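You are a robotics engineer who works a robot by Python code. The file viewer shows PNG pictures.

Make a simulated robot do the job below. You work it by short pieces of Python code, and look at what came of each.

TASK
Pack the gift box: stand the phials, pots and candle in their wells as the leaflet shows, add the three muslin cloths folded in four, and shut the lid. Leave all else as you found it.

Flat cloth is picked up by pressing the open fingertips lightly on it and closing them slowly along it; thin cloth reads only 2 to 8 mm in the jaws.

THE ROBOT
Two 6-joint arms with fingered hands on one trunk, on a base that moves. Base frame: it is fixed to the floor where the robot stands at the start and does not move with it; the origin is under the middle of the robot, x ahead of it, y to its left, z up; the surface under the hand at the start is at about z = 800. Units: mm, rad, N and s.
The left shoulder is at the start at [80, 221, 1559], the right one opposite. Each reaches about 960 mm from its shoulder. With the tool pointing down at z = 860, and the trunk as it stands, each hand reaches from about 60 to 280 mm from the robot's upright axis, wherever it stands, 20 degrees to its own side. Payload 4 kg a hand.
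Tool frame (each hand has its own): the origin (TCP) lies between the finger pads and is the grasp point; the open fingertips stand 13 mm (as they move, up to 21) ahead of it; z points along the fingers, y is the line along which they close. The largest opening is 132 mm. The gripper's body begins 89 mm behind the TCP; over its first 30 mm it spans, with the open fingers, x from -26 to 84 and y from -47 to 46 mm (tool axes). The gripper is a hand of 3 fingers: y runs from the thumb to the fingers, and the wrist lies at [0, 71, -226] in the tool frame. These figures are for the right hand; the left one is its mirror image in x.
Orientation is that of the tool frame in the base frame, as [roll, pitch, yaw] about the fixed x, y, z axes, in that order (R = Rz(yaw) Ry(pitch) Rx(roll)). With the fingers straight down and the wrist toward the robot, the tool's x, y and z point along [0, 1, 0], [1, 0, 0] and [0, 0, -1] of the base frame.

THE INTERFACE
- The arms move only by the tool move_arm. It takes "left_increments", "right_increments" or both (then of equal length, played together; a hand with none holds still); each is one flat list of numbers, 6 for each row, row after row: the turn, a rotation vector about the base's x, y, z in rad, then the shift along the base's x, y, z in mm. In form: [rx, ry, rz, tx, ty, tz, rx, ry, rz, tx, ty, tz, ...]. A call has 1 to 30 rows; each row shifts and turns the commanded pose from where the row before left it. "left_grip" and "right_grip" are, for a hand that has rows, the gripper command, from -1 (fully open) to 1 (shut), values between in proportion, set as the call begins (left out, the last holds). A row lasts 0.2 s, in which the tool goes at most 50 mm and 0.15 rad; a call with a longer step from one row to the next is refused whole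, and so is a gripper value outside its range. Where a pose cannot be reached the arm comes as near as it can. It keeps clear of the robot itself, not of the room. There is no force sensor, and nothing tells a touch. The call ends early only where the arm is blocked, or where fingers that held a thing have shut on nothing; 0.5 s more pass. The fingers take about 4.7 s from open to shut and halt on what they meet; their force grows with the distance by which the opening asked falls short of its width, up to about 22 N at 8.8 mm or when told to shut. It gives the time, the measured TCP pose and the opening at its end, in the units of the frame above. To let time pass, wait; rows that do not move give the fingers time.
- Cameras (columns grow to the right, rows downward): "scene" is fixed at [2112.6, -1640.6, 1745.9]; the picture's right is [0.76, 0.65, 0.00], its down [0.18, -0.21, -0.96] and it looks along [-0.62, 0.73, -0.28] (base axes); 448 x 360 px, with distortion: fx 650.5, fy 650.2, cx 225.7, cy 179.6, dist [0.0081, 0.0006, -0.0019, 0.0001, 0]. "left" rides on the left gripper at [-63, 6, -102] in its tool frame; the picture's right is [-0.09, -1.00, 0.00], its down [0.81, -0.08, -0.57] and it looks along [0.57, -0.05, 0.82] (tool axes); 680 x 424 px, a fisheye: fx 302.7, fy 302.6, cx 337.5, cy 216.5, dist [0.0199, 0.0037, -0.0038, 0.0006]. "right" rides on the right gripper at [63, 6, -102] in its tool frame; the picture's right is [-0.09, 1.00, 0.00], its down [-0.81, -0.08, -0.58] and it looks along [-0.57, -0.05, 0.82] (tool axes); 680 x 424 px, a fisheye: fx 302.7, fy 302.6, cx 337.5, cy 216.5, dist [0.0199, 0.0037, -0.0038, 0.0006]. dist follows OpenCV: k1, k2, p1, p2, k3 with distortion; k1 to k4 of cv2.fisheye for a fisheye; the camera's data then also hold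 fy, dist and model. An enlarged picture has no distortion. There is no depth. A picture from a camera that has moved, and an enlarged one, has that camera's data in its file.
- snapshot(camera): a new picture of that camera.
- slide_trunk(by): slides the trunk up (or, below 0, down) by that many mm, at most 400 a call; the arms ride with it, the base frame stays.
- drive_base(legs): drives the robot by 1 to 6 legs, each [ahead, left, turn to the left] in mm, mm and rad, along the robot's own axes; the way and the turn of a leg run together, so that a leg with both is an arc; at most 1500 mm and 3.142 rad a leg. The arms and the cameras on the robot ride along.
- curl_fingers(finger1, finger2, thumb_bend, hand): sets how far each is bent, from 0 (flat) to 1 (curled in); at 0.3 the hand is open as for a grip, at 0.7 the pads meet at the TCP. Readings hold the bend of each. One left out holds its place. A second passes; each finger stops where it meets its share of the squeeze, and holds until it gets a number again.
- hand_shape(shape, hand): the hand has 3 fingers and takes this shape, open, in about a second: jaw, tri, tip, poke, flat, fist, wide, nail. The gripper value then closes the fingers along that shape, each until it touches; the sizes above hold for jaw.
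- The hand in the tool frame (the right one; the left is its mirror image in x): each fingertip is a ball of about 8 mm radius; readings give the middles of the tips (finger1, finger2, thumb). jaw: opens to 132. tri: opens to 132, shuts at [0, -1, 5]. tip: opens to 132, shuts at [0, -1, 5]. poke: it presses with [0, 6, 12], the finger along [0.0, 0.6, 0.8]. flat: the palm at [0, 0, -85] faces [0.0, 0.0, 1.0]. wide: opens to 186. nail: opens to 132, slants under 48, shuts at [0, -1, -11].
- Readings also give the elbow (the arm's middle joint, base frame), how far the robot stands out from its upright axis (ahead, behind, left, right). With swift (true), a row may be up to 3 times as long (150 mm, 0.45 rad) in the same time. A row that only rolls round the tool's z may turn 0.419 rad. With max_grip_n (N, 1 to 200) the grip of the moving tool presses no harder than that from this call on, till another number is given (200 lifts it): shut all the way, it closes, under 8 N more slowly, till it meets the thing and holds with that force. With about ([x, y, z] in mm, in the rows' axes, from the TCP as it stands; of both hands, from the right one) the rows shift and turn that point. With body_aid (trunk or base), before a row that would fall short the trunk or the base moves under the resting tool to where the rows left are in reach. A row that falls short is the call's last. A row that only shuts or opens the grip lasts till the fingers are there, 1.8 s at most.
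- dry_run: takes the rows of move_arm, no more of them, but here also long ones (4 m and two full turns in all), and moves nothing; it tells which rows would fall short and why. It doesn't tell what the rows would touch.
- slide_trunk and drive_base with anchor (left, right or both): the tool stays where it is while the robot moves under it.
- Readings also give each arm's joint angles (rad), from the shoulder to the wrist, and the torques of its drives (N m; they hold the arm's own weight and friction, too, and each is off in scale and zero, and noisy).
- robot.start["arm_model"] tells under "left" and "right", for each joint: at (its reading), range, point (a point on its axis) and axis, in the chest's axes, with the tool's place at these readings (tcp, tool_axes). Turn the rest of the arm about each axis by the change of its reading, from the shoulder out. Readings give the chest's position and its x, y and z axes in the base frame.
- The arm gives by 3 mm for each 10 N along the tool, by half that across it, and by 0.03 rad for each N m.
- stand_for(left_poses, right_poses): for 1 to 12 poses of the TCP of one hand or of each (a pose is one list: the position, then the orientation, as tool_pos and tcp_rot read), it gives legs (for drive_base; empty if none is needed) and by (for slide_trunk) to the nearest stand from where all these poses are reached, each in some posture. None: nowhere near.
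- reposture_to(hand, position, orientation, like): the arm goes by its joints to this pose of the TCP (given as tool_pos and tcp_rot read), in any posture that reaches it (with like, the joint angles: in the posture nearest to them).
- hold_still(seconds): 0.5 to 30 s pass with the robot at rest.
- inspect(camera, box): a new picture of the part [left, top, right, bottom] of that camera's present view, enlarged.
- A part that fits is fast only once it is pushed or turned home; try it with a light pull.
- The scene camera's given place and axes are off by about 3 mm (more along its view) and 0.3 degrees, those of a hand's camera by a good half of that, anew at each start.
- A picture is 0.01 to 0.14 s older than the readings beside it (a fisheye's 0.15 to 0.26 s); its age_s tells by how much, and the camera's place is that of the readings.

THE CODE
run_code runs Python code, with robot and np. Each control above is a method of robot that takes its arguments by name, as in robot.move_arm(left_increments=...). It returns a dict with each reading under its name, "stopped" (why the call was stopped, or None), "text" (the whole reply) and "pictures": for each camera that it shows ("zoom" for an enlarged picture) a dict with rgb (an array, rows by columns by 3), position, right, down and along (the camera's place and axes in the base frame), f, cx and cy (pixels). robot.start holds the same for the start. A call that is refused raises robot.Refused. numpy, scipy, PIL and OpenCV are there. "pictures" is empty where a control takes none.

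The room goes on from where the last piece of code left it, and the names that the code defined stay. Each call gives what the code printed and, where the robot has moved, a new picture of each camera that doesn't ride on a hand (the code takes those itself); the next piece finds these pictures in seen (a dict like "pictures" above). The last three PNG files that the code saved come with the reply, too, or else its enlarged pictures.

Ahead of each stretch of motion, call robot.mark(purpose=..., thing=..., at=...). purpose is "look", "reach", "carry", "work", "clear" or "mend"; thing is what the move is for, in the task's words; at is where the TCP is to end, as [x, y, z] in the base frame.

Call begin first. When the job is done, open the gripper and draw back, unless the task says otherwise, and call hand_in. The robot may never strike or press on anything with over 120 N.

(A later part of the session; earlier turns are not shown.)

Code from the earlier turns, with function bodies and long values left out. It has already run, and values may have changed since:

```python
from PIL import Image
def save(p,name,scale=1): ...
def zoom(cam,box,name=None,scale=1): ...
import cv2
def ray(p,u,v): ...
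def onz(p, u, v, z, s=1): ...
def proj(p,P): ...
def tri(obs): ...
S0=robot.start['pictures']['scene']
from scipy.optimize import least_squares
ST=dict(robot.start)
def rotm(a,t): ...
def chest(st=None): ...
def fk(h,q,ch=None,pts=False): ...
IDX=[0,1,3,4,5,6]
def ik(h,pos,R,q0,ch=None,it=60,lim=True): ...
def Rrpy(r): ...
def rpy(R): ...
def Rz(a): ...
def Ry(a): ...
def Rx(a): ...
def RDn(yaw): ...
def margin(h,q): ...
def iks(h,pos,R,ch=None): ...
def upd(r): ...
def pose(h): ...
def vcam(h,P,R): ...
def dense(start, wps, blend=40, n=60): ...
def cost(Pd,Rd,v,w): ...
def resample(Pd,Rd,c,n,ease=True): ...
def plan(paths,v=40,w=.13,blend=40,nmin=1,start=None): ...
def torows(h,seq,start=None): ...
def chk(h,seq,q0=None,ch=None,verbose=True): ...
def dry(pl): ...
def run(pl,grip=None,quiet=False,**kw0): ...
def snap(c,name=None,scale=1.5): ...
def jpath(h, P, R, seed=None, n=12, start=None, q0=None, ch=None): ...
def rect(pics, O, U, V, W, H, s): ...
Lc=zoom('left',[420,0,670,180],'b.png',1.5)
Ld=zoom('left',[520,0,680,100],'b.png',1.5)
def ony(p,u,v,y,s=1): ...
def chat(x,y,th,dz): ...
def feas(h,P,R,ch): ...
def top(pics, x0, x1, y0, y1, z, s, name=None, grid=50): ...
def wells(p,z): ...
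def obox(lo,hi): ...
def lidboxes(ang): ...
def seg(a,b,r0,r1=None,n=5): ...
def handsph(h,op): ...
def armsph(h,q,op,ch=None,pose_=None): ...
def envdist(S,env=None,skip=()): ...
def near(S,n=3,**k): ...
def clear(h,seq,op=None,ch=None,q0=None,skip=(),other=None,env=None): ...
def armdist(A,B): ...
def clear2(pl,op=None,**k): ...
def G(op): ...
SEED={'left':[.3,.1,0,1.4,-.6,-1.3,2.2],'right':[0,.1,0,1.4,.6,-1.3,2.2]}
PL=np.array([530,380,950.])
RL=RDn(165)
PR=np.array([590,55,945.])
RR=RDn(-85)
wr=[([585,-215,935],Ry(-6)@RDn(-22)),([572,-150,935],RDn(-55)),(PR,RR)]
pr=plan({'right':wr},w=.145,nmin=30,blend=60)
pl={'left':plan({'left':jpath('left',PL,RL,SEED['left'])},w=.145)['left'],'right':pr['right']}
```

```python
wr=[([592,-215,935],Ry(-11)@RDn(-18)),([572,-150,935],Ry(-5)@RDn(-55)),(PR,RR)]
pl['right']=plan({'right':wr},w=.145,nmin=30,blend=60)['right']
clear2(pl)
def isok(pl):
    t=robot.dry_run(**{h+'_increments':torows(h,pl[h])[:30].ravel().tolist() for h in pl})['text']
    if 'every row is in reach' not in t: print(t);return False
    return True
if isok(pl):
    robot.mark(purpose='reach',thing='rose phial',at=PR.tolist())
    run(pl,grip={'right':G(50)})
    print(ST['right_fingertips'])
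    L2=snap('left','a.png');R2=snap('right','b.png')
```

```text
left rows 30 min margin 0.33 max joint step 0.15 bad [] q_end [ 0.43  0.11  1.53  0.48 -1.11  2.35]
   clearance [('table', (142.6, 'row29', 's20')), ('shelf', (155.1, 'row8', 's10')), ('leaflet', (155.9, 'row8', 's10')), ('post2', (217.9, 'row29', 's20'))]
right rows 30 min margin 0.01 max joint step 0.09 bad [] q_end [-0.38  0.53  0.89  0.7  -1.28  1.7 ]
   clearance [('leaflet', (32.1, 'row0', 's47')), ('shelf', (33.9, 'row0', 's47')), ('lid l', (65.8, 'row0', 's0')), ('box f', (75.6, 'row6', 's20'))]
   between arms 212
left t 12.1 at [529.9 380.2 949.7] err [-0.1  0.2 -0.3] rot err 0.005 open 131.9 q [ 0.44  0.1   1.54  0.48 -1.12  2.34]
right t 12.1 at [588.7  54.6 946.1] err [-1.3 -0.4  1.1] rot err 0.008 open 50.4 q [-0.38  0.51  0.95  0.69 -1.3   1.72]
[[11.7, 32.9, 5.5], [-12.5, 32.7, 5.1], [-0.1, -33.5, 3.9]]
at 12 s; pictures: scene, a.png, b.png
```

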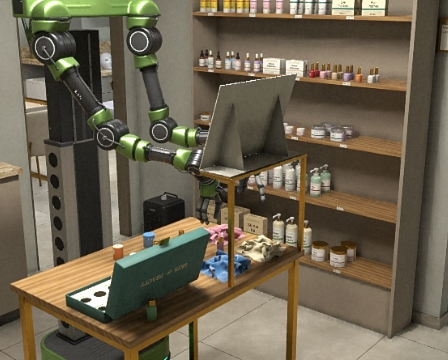

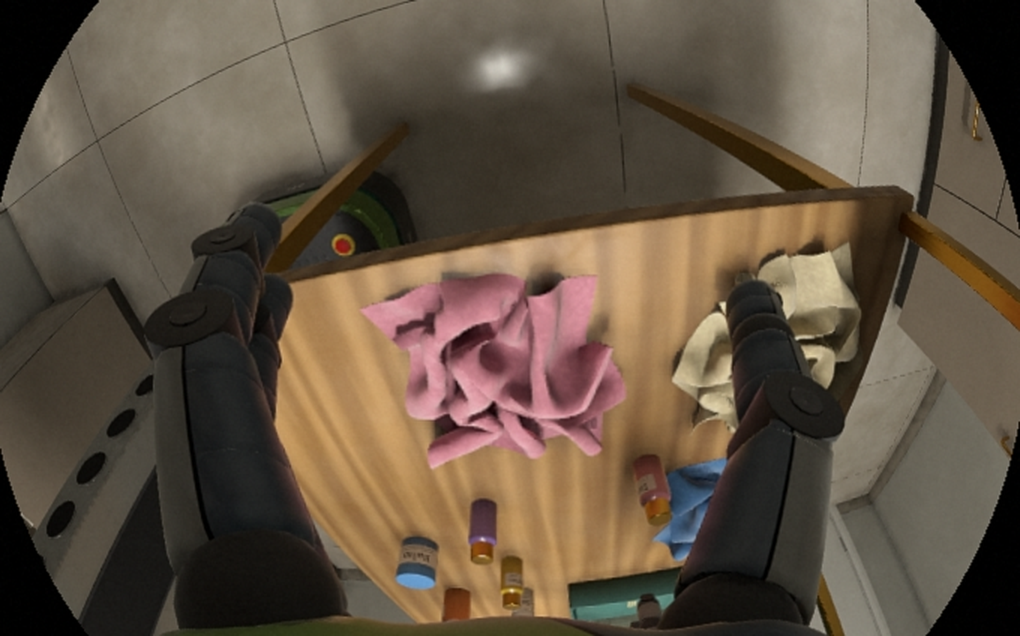

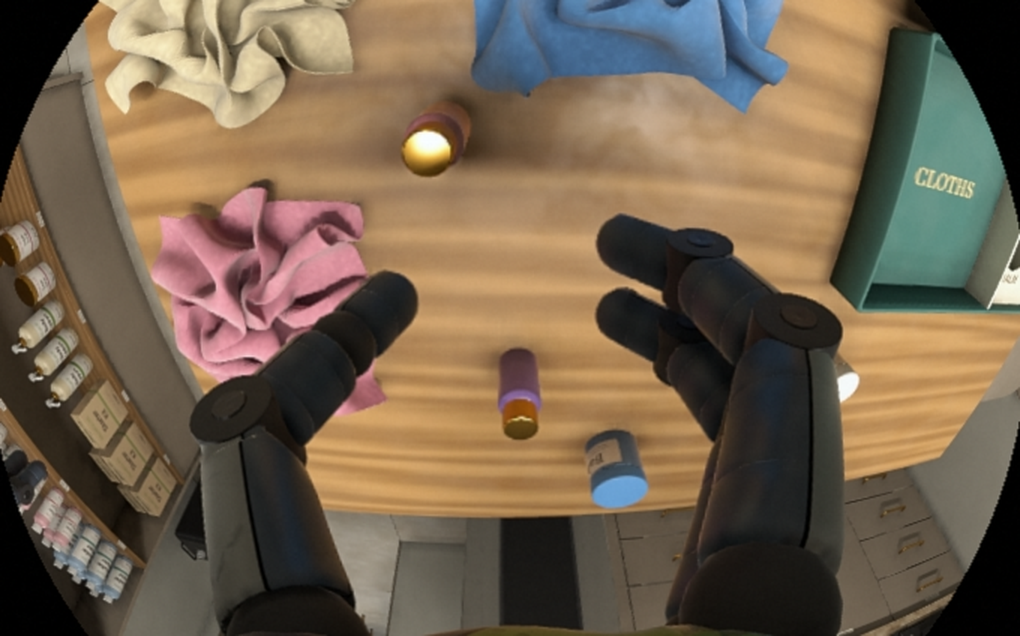

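```python
a=zoom('left',[150,70,300,190],'a.png',1.2)
R2a=zoom('right',[240,50,340,130],'b.png',1.2)
R2b=zoom('right',[310,220,450,350],'c.png',1.2)
def intool(p,h,u,v,axis,val,s=1,ps=None):
    P,R=ps or pose(h);d=R.T@ray(p,(u+.5)/s-.5,(v+.5)/s-.5);o=R.T@(np.array(p['position'])-P);return o+d*(val-o[axis])/d[axis]
print('finger knuckle',intool(R2,'right',797,320,0,23,1.5),'2nd',intool(R2,'right',700,240,0,21,1.5),'thumb knuckle',intool(R2,'right',228,405,0,11,1.5))
print('leg foot',onz(L2,405,128,0,1.5),onz(L2,632,90,0,1.5))
for uv in [(380,172),(410,215),(415,238),(300,178),(245,200)]: print(onz(L2,*uv,100,1.5),onz(L2,*uv,250,1.5))
print('table edge',onz(R2,500,517,800,1.5),onz(R2,940,458,800,1.5))
```

```text
finger knuckle [ 23.    49.06 -49.36] 2nd [ 21.    44.47 -14.4 ] thumb knuckle [ 11.   -55.54 -47.89]
leg foot [274.04 298.58   0.  ] [799.87 302.4    0.  ]
[219.78 229.92 100.  ] [270.35 263.39 250.  ]
[259.13 116.71 100.  ] [303.51 168.01 250.  ]
[255.3   58.86 100.  ] [300.28 119.28 250.  ]
[ 28.65 263.78 100.  ] [109.33 291.92 250.  ]
[-138.01  252.15  100.  ] [-31.08 282.12 250.  ]
table edge [233.71  61.9  800.  ] [ 241.74 -572.76  800.  ]
at 12 s; pictures: a.png, b.png, c.png
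```

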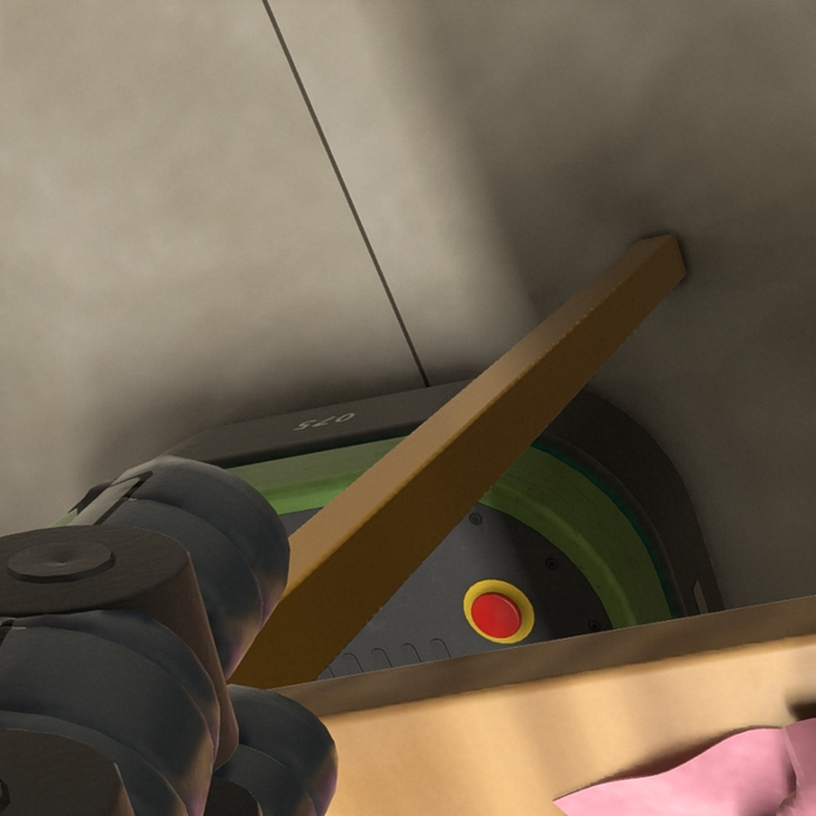

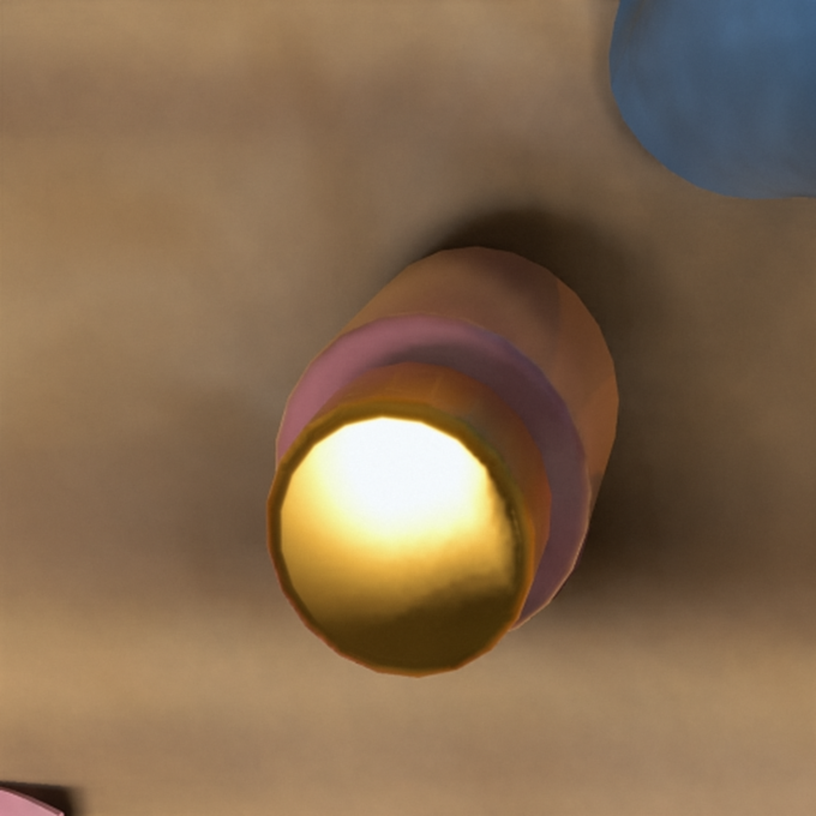

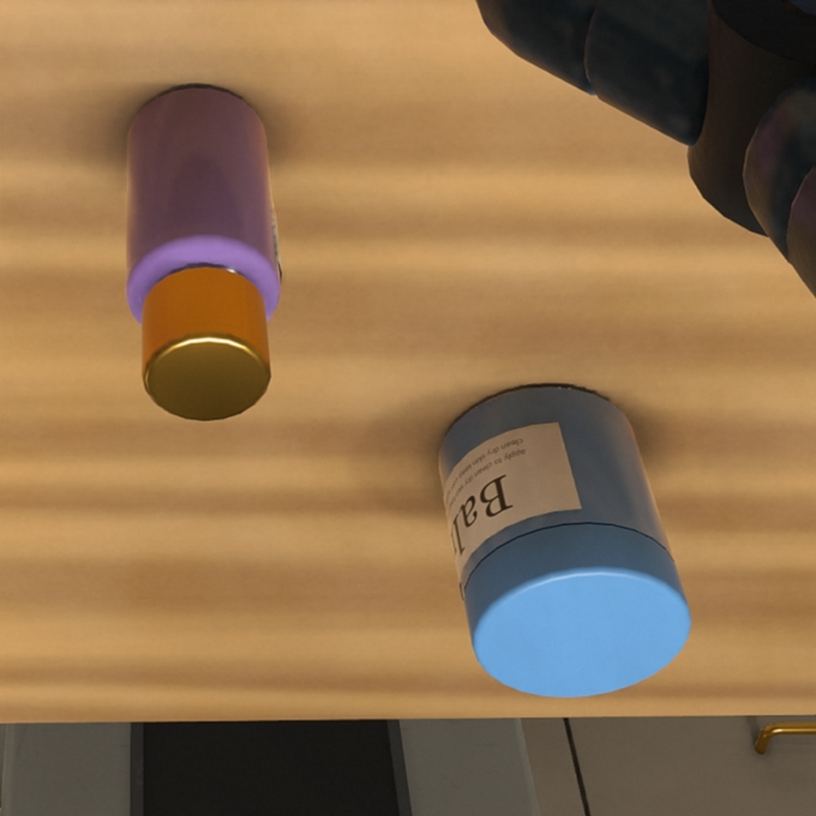

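```python
L2b=zoom('left',[250,290,470,420],'a.png',1.5)
print('rose',tri([(R2a,399,537,1.2),(Lc,253,685,1.5)]))
print('iris',tri([(R2b,207,377,1.2),(Lc,325,226,1.5)]))
for z in(858,860,862): print(z,'rose',onz(R2a,399,537,z,1.2),np.linalg.norm(onz(R2a,267,530,z,1.2)-onz(R2a,531,540,z,1.2)),'iris',onz(R2b,207,377,z,1.2))
print('iris foot far edge',onz(R2b,197,85,800,1.2),'rose foot',onz(R2a,470,246,800,1.2),onz(R2a,619,400,800,1.2))
print('balm',onz(R2b,581,631,845,1.2),onz(R2b,545,384,800,1.2),np.linalg.norm(onz(R2b,472,640,845,1.2)-onz(R2b,690,620,845,1.2)))
R2c=zoom('right',[0,0,680,424]);L2c=zoom('left',[220,160,440,330],'b.png',1.5)
```

```text
rose (array([608.1 ,  88.97, 858.88]), [0.0, 0.0])
iris (array([444.31,  47.26, 861.83]), [1.3, 1.3])
858 rose [607.87  89.11 858.  ] 22.2106498770145 iris [438.69  46.14 858.  ]
860 rose [608.34  88.76 860.  ] 21.978077626993404 iris [440.93  46.24 860.  ]
862 rose [608.81  88.41 862.  ] 21.745505376972318 iris [443.17  46.35 862.  ]
iris foot far edge [458.32  46.87 800.  ] rose foot [622.71  88.95 800.  ] [608.19  74.35 800.  ]
balm [343.66 -37.09 845.  ] [371.32 -34.45 800.  ] 46.63394537622642
at 12 s; pictures: a.png, b.png
```

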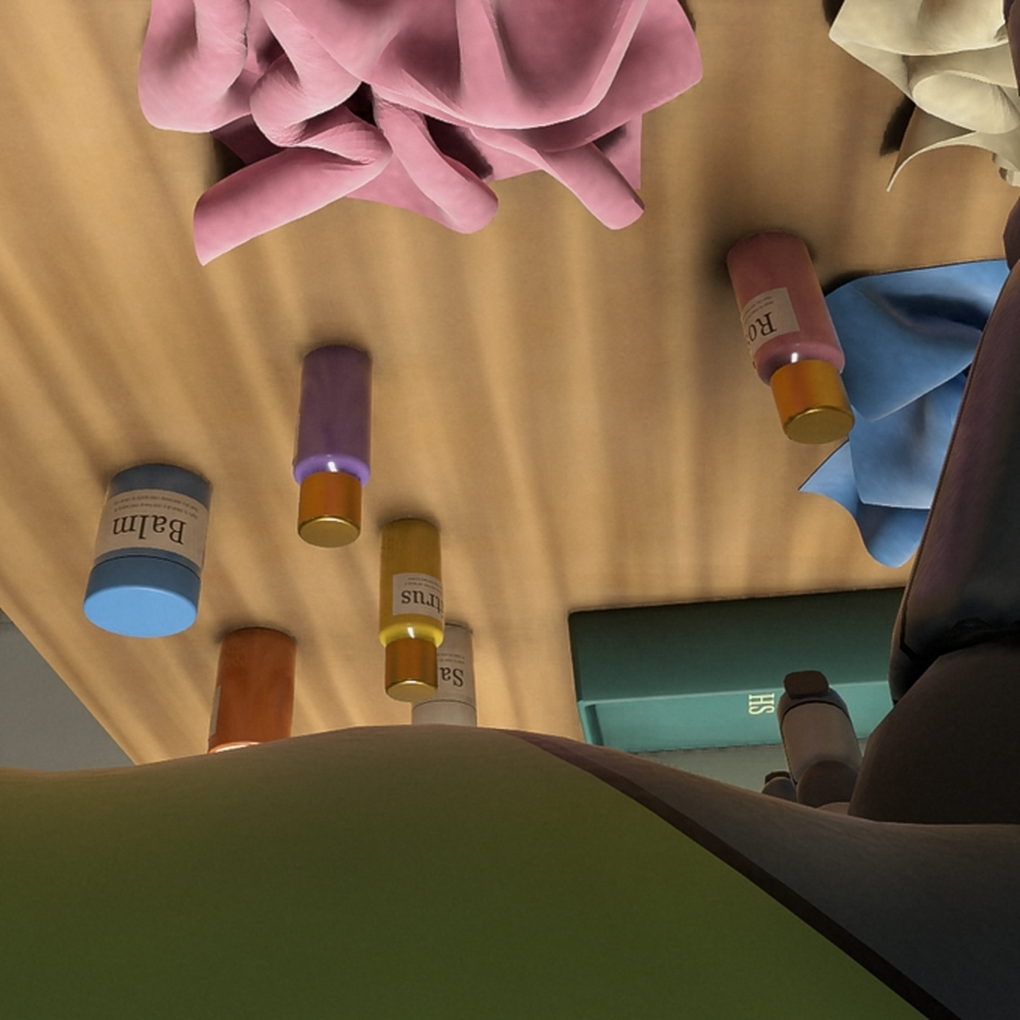

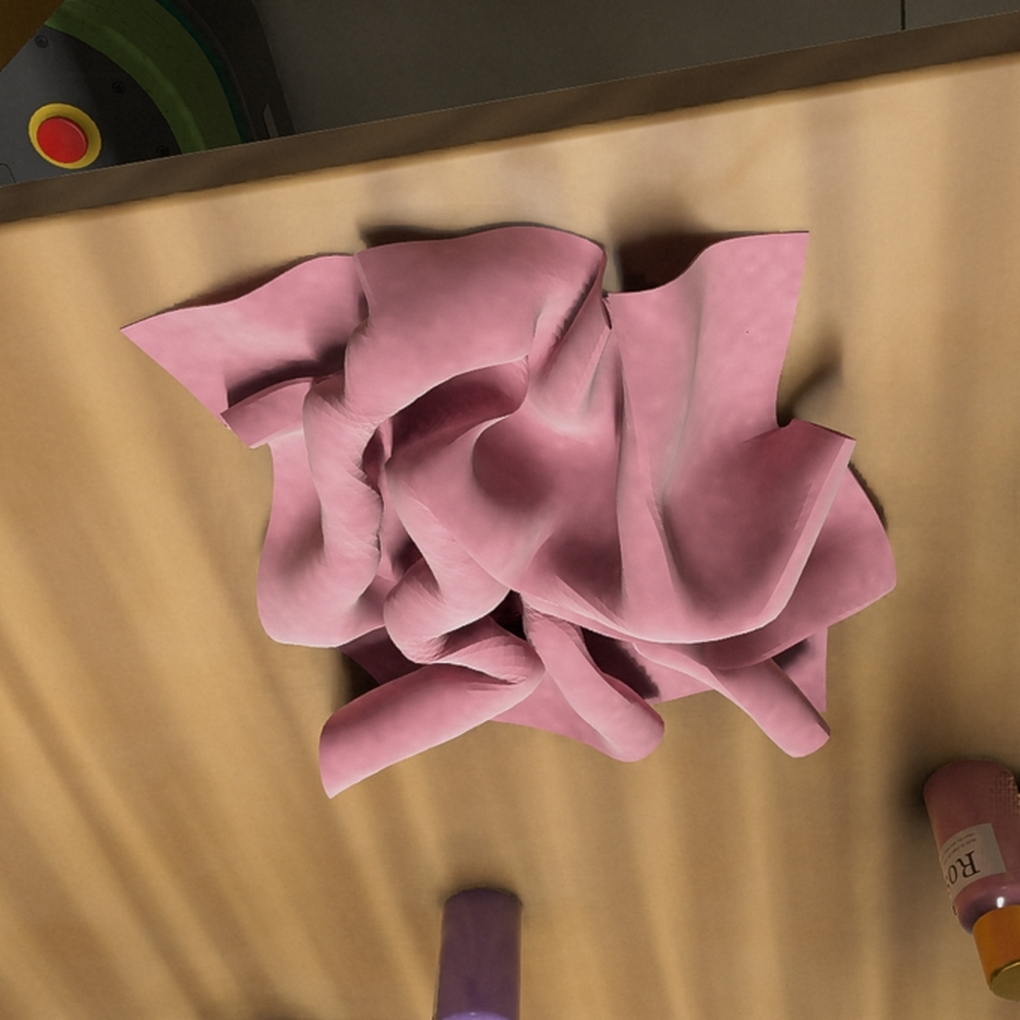

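```python
def handsph(h,op):
    s=1 if h=='right' else -1;ty=op/2+8;ky=np.interp(op,[0,50,132],[42,52,66]);kz=np.interp(op,[0,50,132],[-42,-48,-48]);S=[]
    for x,sg in((12,1),(-12,1),(0,-1)):
        S+=seg([x,sg*ty,5],[x,sg*ky,kz],8,12)+seg([x,sg*ky,kz],[x,sg*30,-88],13,12)
    for y in(-20,0,20): S+=seg([0,y,-108],[0,y,-130],28,28,2)
    S+=[np.array([-s*18,-30,-112,14.])]+seg([0,5,-148],[0,60,-212],36,38)+seg([s*30,5,-122],[s*68,5,-120],16,24,3)+[np.array([s*68,22,-118,18.]),np.array([s*68,-12,-118,18.])]
    return np.array(S)
robot.mark(purpose='reach',thing='rose phial',at=PR.tolist())
r=upd(robot.slide_trunk(by=-110,anchor='both'));print(r['stopped'],r['chest position'],r['left_tool_pos'],r['right_tool_pos'])
if not r['stopped']:
    r=upd(robot.drive_base(legs=[[238,-165,0]],anchor='both'));print(r['text'])
R3=snap('right','a.png')
```

```text
None [3.9, 1.4, 1448.9] [529.7, 380.0, 950.2] [588.7, 54.4, 947.0]
t: 20.8
left_tool_pos: [532.5, 380.1, 950.0]
left_tcp_rot: [3.14, -0.003, -1.836]
left_opening: 131.9
left_shape: jaw
left_bend: [0.3, 0.3, 0.3]
left_fingertips: [[-11.9, 73.7, 4.4], [11.5, 73.6, 5.8], [0.0, -74.5, 4.2]]
left_joint angles: [1.176, 0.01, 0.0, 1.974, 0.716, -1.806, 1.937]
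left_joint torques: [-0.66, 8.49, 0.22, 6.74, 0.52, 0.07, 0.1]
left_elbow: [337.0, 94.0, 1074.0]
right_tool_pos: [590.8, 53.6, 946.7]
right_tcp_rot: [3.138, 0.0, 0.086]
right_opening: 50.4
right_shape: jaw
right_bend: [0.55, 0.55, 0.55]
right_fingertips: [[11.7, 32.9, 5.5], [-12.5, 32.7, 5.1], [-0.1, -33.5, 3.9]]
right_joint angles: [-0.93, 0.236, 0.0, 1.681, 0.449, -1.377, 2.45]
right_joint torques: [2.22, 15.74, -2.77, 10.52, 0.66, 0.77, 0.32]
right_elbow: [395.0, -286.0, 1093.0]
trunk travel left (down, up): [-701.0, 139.0]
robot x, y, heading: [239.6, -169.4, -0.001]
stands out: [440.0, 290.0, 640.0, 320.0]
chest position: [242.5, -163.0, 1448.9]
chest axes: [[1.0, 0.0, -0.0011], [0.0, 1.0, -0.0016], [0.0011, 0.0016, 1.0]]
at 21 s; pictures: scene, a.png
```

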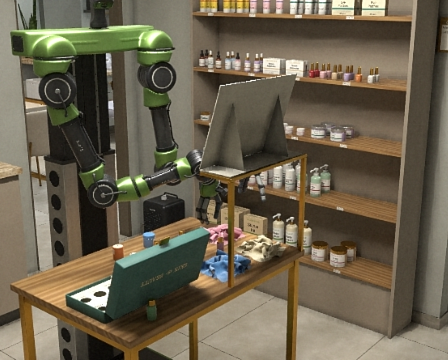

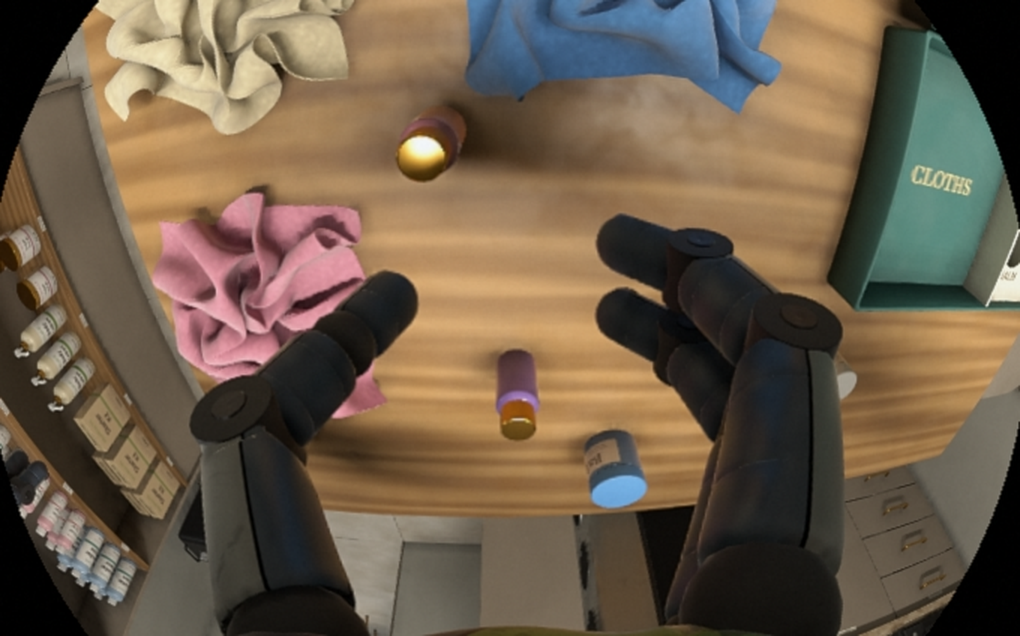

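```python
from scipy.ndimage import map_coordinates,gaussian_filter
def zat(cam,P,mm=60,name=None,scale=1.2):
    # enlarged picture about a world point
    p=vcam(cam,*pose(cam)) if cam!='scene' else S0
    uv=proj(p,P)[0];d=np.linalg.norm(np.array(P)-p['position']);hw=max(mm/d*p['f'],30)
    W,H=(680,424) if cam!='scene' else (448,360)
    return zoom(cam,[max(0,uv[0]-hw),max(0,uv[1]-hw),min(W,uv[0]+hw),min(H,uv[1]+hw)],name,scale)
def circ(c,r,a=None,Rm=np.eye(3)):
    a=np.linspace(0,2*np.pi,73) if a is None else a
    return np.array(c,float)+r*np.stack([np.cos(a),np.sin(a),0*a],1)@Rm.T
def edges(p,c,r,arc=(0,360),w=2.5,Rm=np.eye(3),n=90):
    im=gaussian_filter(p['rgb'].astype(float),(1,1,0));a=np.radians(np.linspace(*arc,n));rs=np.arange(r-w,r+w,.05)
    uv=np.array([proj(p,circ(c,rr,a,Rm)) for rr in rs])
    pr=np.stack([map_coordinates(im[...,k],[uv[...,1],uv[...,0]],order=1) for k in range(3)],-1)
    g=np.linalg.norm(np.gradient(pr,axis=0),axis=-1);g=gaussian_filter(g,(2,0));i=g.argmax(0)
    return a,rs[i],g.max(0),uv[i,np.arange(n)]
def fitc(p,c,r,arc=(0,360),w=2.5,fixr=False,Rm=np.eye(3)):
    c=np.array(c,float)
    for it in range(3):
        a,re,g,uv=edges(p,c,r,arc,w if it==0 else max(w/2/it,.7),Rm)
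        X=np.stack([re*np.cos(a),re*np.sin(a)],1)
        f=lambda t:np.linalg.norm(X-t[:2],axis=1)-(r if fixr else t[2])
        s=least_squares(f,[0,0,r],loss='cauchy',f_scale=.15)
        c=c+Rm@np.r_[s.x[:2],0];r=r if fixr else s.x[2]
    return c,round(r,2),round(float(np.median(np.abs(s.fun))),2),uv
def over(p,curves,name,scale=1.2,pts=None):
    im=cv2.resize(p['rgb'],None,fx=scale,fy=scale,interpolation=cv2.INTER_CUBIC)
    for c in curves:
        for uv in (proj(p,c)+.5)*scale-.5:
            if np.abs(uv).max()<5000: cv2.circle(im,(int(round(uv[0])),int(round(uv[1]))),1,(0,255,0),-1)
    if pts is not None:
        for uv in (np.array(pts)+.5)*scale-.5: cv2.circle(im,(int(round(uv[0])),int(round(uv[1]))),2,(255,0,0),-1)
    Image.fromarray(im).save(name)
a=zat('right',[608,89,835],35)
c,rr,e,uv=fitc(a,[608.5,88.6,860],11,(70,300),w=3);print(c,rr,e)
c2,r2,e2,uv2=fitc(a,[608.5,88.6,801],14,(-110,30),w=3,fixr=True);print(c2,r2,e2)
over(a,[circ(c,rr),circ(c2,r2)],'a.png',pts=np.vstack([uv,uv2]))
zat('left',[608,89,835],50,'b.png');
```

```text
[608.03  90.4  860.  ] 11.02 0.06
[608.81  90.18 801.  ] 14 0.05
at 21 s; pictures: a.png, b.png
```

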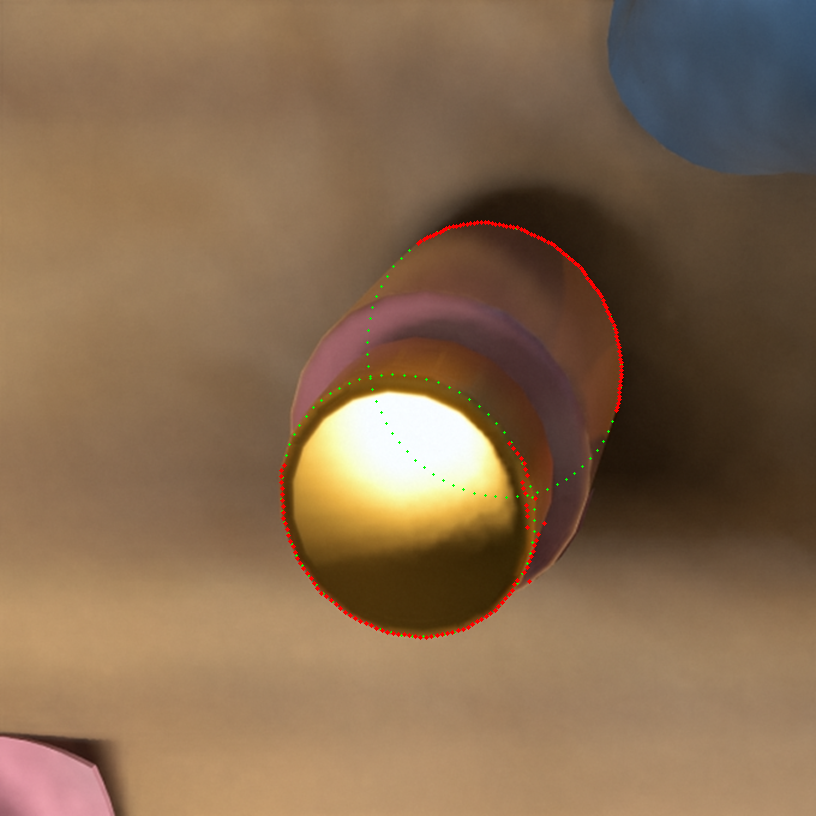

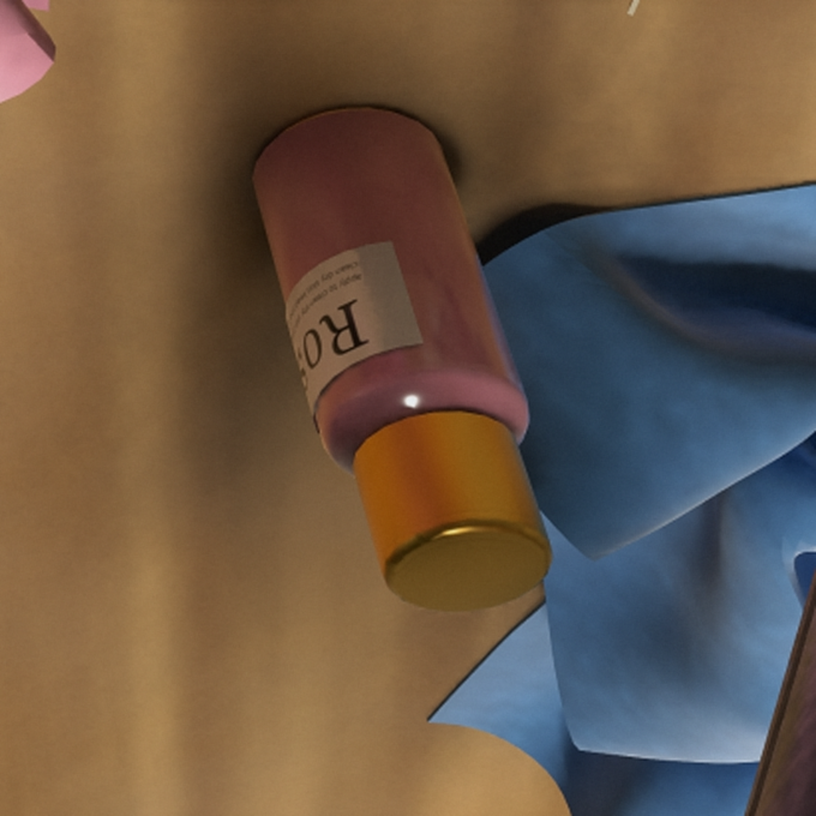

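```python
def go(h,wps,grip=None,v=40,w=.13,blend=30,check=True,skip=(),**kw):
    pl=plan({h:wps},v=v,w=w,blend=blend)
    if check: clear(h,pl[h],skip=skip)
    return run(pl,grip=None if grip is None else {h:grip},**kw)
def gripto(hs,n=1,**kw):
    a={}
    for h,g in hs.items(): a[h+'_increments']=[0.]*(6*n);a[h+'_grip']=float(g)
    r=upd(robot.move_arm(**a,**kw))
    for h in hs: print(h,'t',r['t'],'opening',r[h+'_opening'],'tips',r[h+'_fingertips'],'at',r[h+'_tool_pos'],r['stopped'])
    return r
R=RDn(-85);P=np.array([608.3,90.3,859])-R[:,1]*1.7
robot.mark(purpose='reach',thing='rose phial',at=P.tolist())
go('right',[(P+[0,0,35],R),(P,R)],grip=G(44),v=28)
a=zat('right',[608,89,845],45)
c,rr,e,uv=fitc(a,[608.3,90.3,860],11,(100,270),w=3,fixr=False);print(c,rr,e)
c2,r2,e2,uv2=fitc(a,[608.5,90,801],14,(-60,60),w=3,fixr=True);print(c2,r2,e2)
over(a,[circ(c,rr),circ(c2,r2)],'a.png',pts=np.vstack([uv,uv2]))
zat('left',[608,89,835],60,'b.png');
```

```text
right rows 5 min margin 0.57 max joint step 0.11 bad [] q_end [-0.94  0.34  1.27  0.5  -1.1   2.31]
   clearance [('shelf', (40.5, 'row1', 's49')), ('leaflet', (44.4, 'row0', 's49')), ('table', (46.0, 'row4', 's0')), ('post1', (175.1, 'row0', 's49'))]
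right t 22.2 at [608.3  91.8 858.9] err [ 0.15 -0.19 -0.1 ] rot err 0.005 open 44.8 q [-0.95  0.33  1.29  0.48 -1.11  2.33]
[610.27  88.73 860.  ] 10.73 0.05
[610.95  89.19 801.  ] 14 0.05
at 22 s; pictures: scene, a.png, b.png
```

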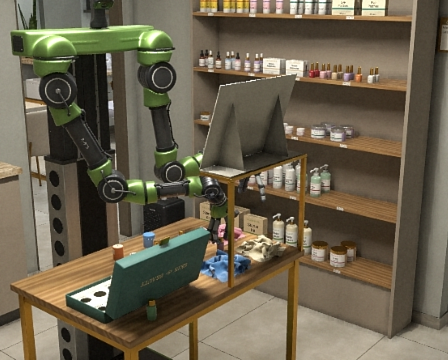

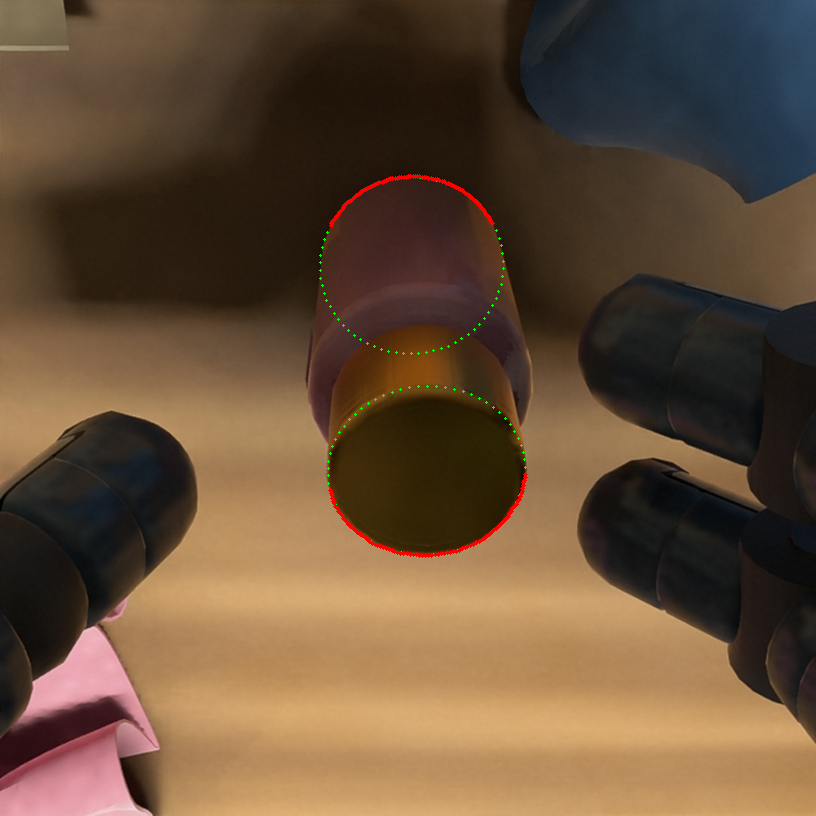

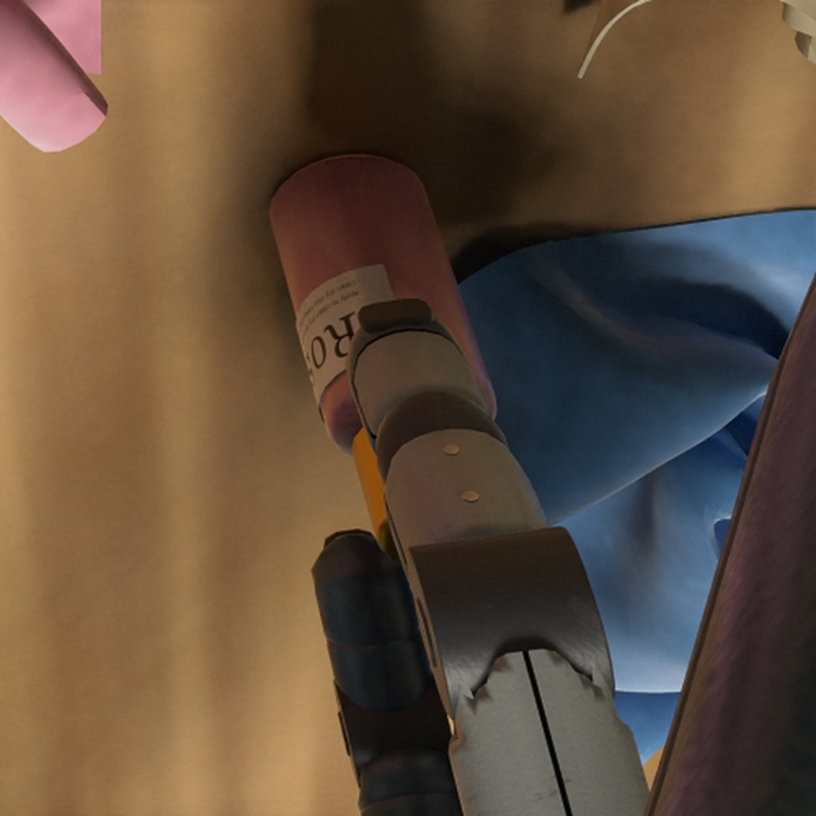

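```python
def corner(p,u,v,s=1,win=5):
    g=cv2.cvtColor(p['rgb'],cv2.COLOR_RGB2GRAY)
    return (u+.5)/s-.5,(v+.5)/s-.5
print('pink corner A',tri([(L2c,809,232,1.5),(Ld,655,906,1.5),(R2,159,216,1.5)]),tri([(L2c,809,232,1.5),(Ld,655,906,1.5)]),tri([(L2c,809,232,1.5),(R2,159,216,1.5)]))
print('box foot',tri([(Lc,118,325,1.5),(L2b,568,614,1.5),(R2,833,281,1.5)]),tri([(Lc,118,325,1.5),(R2,833,281,1.5)]))
# rose: cap top from left views and right views
La=zat('left',[608,89,835],60)
print('rose top',tri([(R2a,399,537,1.2),(L2b,817,425,1.5)]),tri([(a,427,470,1.2),(L2b,817,425,1.5)]),tri([(a,427,470,1.2),(Lc,253,685,1.5)]))
for z in(794,797,800): print(z,'foot left cam',fitc(La,[608.5,90,z],14,(50,170),w=4,fixr=False)[:3],'right cam',fitc(a,[608.5,90,z],14,(-60,60),w=3,fixr=False)[:3])
print(fk('right',ST['right_joint angles'])[0],pose('right')[0],rpy(fk('right',ST['right_joint angles'])[1]),ST['right_tcp_rot'])
P,R=pose('right');print(R.T@(a['position']-P),R.T@a['along'],a['position'].tolist(),a['along'].tolist())
# fingertips as seen
tips=np.array(ST['right_fingertips']);cs=[]
for t in tips:
    c=P+R@t;d=c-a['position'];d/=np.linalg.norm(d);e1=np.cross(d,[0,0,1]);e1/=np.linalg.norm(e1);cs.append(circ(c,8,Rm=np.stack([e1,np.cross(d,e1),d],1)))
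over(a,cs,'a.png')
```

```text
pink corner A (array([571.12, 295.74, 800.65]), [2.1, 2.1, 0.9]) (array([572.97, 293.73, 795.7 ]), [1.4, 1.4]) (array([572.07, 295.83, 802.04]), [1.0, 1.0])
box foot (array([ 517.19, -189.2 ,  796.98]), [2.1, 0.7, 1.7]) (array([ 516.84, -189.61,  796.33]), [1.8, 1.8])
rose top (array([609.66,  88.58, 862.2 ]), [0.8, 0.8]) (array([611.05,  88.41, 861.4 ]), [0.6, 0.6]) (array([609.24,  88.28, 857.63]), [0.3, 0.3])
794 foot left cam (array([607.14,  89.18, 794.  ]), 14.27, 0.35) right cam (array([608.57,  89.04, 794.  ]), 14.35, 0.05)
797 foot left cam (array([611.17,  86.11, 797.  ]), 11.96, 0.08) right cam (array([609.71,  89.1 , 797.  ]), 14.1, 0.05)
800 foot left cam (array([610.86,  88.98, 800.  ]), 13.06, 0.05) right cam (array([610.84,  89.16, 800.  ]), 13.85, 0.05)
[604.82  91.72 860.99] [608.3  91.8 858.9] [3.138169783824285, -0.002581275670134664, 0.08588761612543916] [3.138, 0.002, 0.085]
[  63.73    5.01 -102.81] [-0.57 -0.05  0.82] [672.4, 92.6, 961.6] [-0.5771, 0.0024, -0.8166]
at 22 s; pictures: a.png
```

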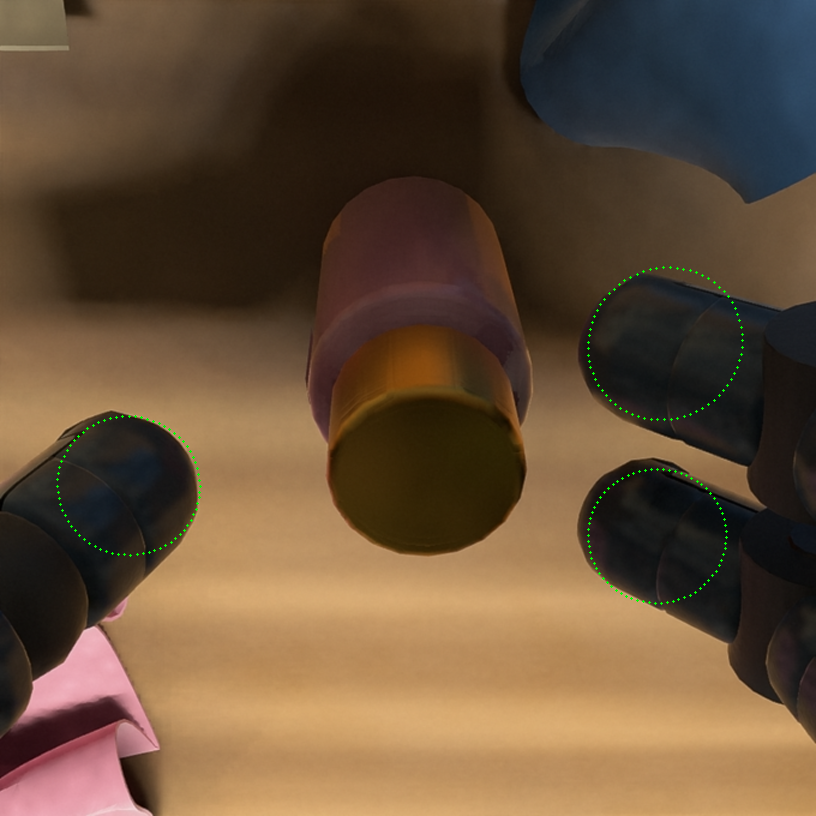

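```python
s=zat('scene',[608,89,850],60,'a.png',2.2)
print((np.array([608,89,850])-s['position'])@s['along']/s['f']/2.2,'mm/px')
# height of the mint phial in the scene picture
Zm=zat('scene',[798,-440,830],60,'b.png',2.2);print((np.array([798,-440,830])-Zm['position'])@Zm['along']/Zm['f']/2.2)
```

```text
0.28690552254112756 mm/px
0.22864717688047753
at 22 s; pictures: a.png, b.png
```

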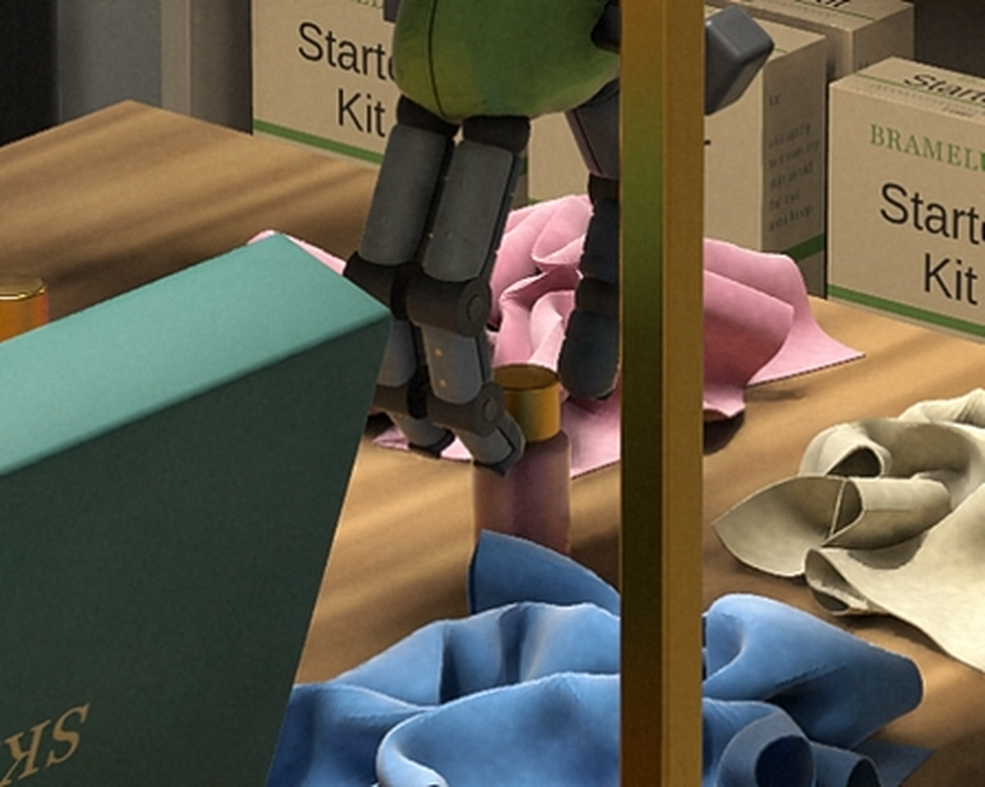

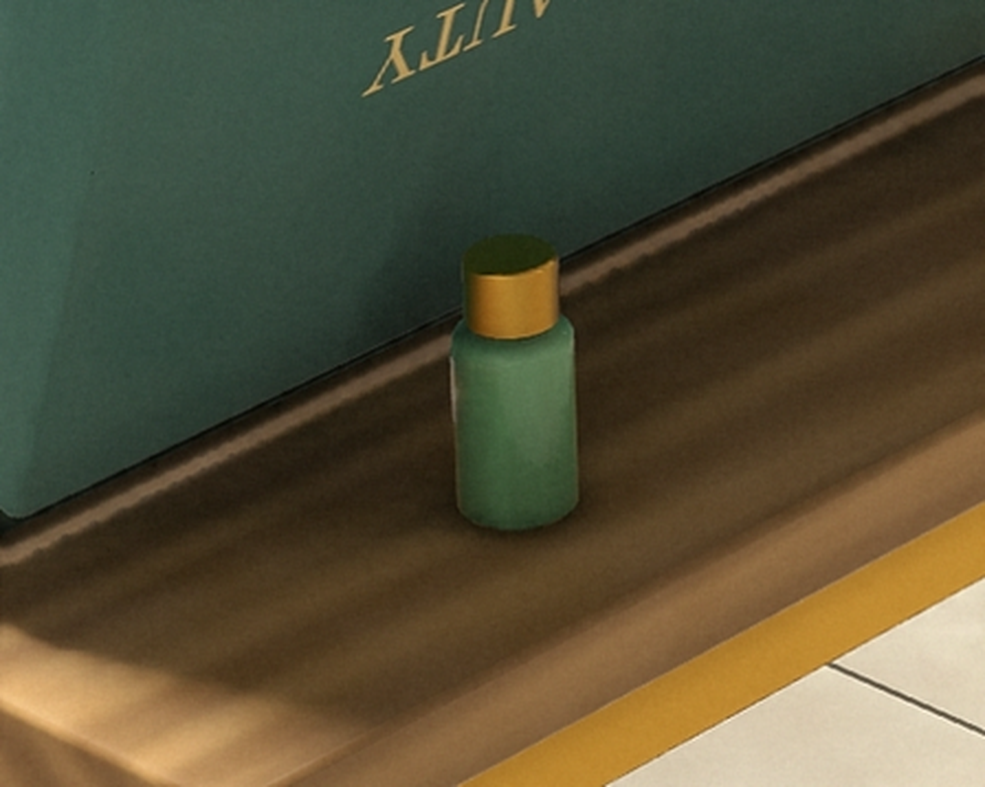

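```python
gripto({'right':1},max_grip_n=10)
a=zat('right',[608,89,845],45)
c,rr,e,uv=fitc(a,[610.3,89.3,861],11,(130,230),w=3,fixr=True);print(c,rr,e)
c2,r2,e2,uv2=fitc(a,[610.5,90,801],14,(-60,60),w=3,fixr=True);print(c2,r2,e2)
over(a,[circ(c,rr),circ(c2,r2)],'a.png',pts=np.vstack([uv,uv2]))
zat('left',[608,89,835],60,'b.png');
```

```text
right t 24.5 opening 14.2 tips [[12.1, 16.2, 5.3], [-11.5, 12.6, 4.8], [0.2, -15.6, 3.9]] at [608.2, 91.8, 858.6] None
[607.29  90.5  861.  ] 11 0.05
[609.63  92.07 801.  ] 14 0.05
at 25 s; pictures: scene, a.png, b.png
```

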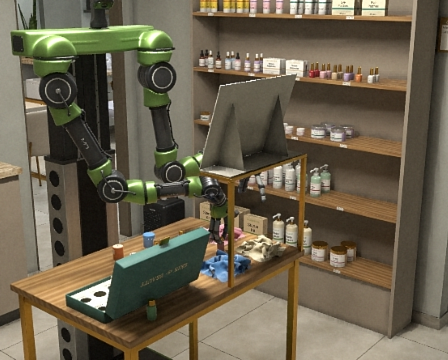

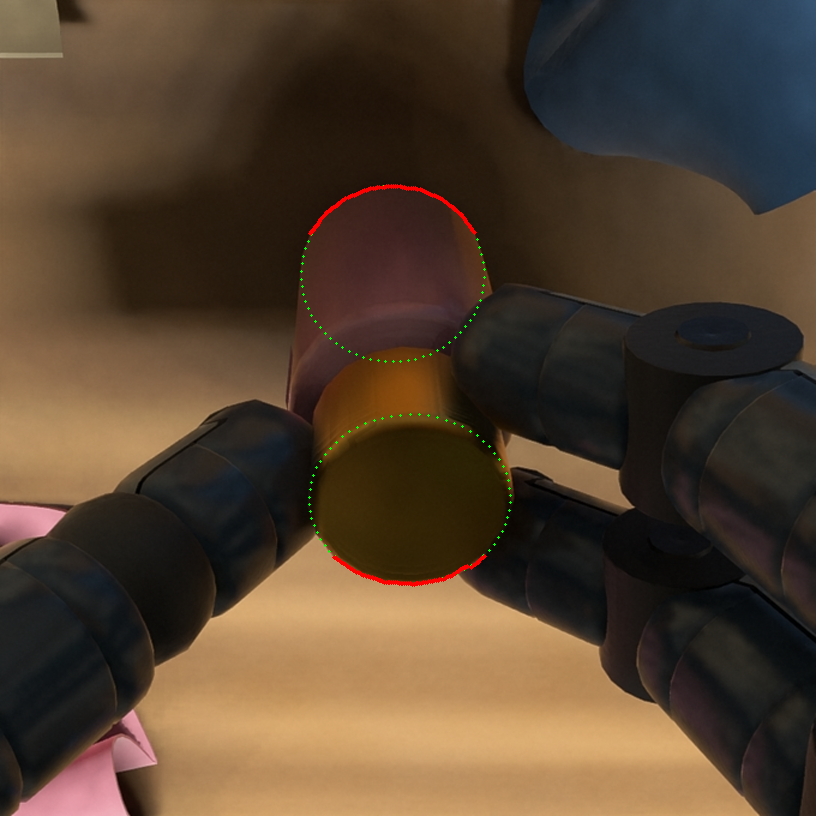

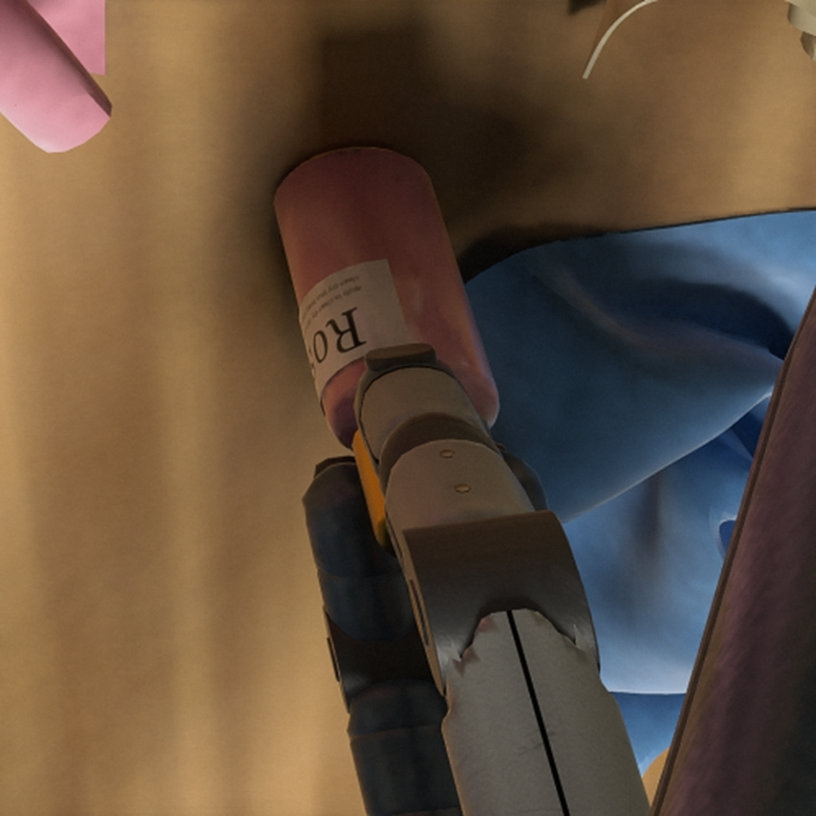

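```python
P0,R0h=pose('right')
T=np.array([664,-397,903.]);RW=RDn(-172)
wps=[(P0+[0,0,62],R0h),([610,-220,925],RDn(-150),90),(T,RW)]
pl=plan({'right':wps},blend=35);clear2(pl)
if isok(pl):
    robot.mark(purpose='carry',thing='rose phial',at=[667,-397,862])
    run(pl)
    R4=snap('right','a.png');a=zat('right',[667,-410,830],70,'b.png',1.4)
```

```text
right rows 17 min margin 0.00 max joint step 0.13 bad [(9, 8, 0.09), (10, 15, 0.17), (11, 14, 0.15), (12, 8, 0.09)] q_end [ 0.08 -0.27  2.1   0.16 -1.15  2.91]
   clearance [('shelf', (34.5, 'row1', 's49')), ('leaflet', (41.3, 'row1', 's49')), ('lid front', (59.3, 'row16', 's30')), ('lid top', (61.2, 'row16', 's25'))]
   between arms 138
right hand would fall short: row 10, 11 (row 10: joint 6 at its end (1 is at the shoulder); short by 24.0 mm and 0.122 rad; another posture of the arm reaches the last pose; with body_aid the robot looks for a place from which the rows are in reach)
right fingertips at the last pose, as now bent (base frame): [[650.0, -411.0, 897.0], [650.0, -387.0, 898.0], [679.0, -395.0, 899.0]]
at 25 s; pictures: scene
```

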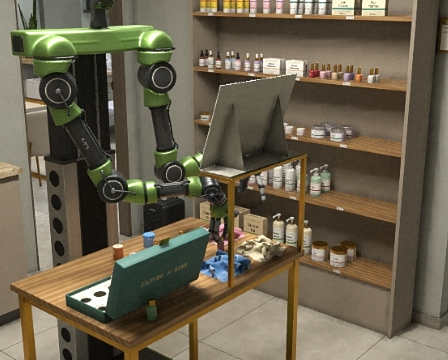

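```python
T=np.array([664,-397,903.]);RW=RDn(-160)
wps=[(P0+[0,0,62],R0h),([605,-220,925],RDn(-125),90),(T,RW)]
pl=plan({'right':wps},blend=35);clear2(pl)
if isok(pl):
    robot.mark(purpose='carry',thing='rose phial',at=[667,-397,862])
    run(pl)
    R4=snap('right','a.png');a=zat('right',[667,-410,830],70,'b.png',1.4)
```

```text
right rows 15 min margin 0.35 max joint step 0.13 bad [] q_end [ 0.13 -0.26  2.09  0.32 -1.21  2.65]
   clearance [('shelf', (34.4, 'row1', 's49')), ('leaflet', (41.1, 'row1', 's49')), ('lid front', (55.0, 'row14', 's46')), ('box b', (62.2, 'row14', 's20'))]
   between arms 138
right t 28.9 at [ 664.2 -396.4  903.6] err [0.2 0.6 0.6] rot err 0.005 open 12.9 q [ 0.12 -0.27  2.1   0.32 -1.21  2.65]
at 29 s; pictures: scene, a.png, b.png
```

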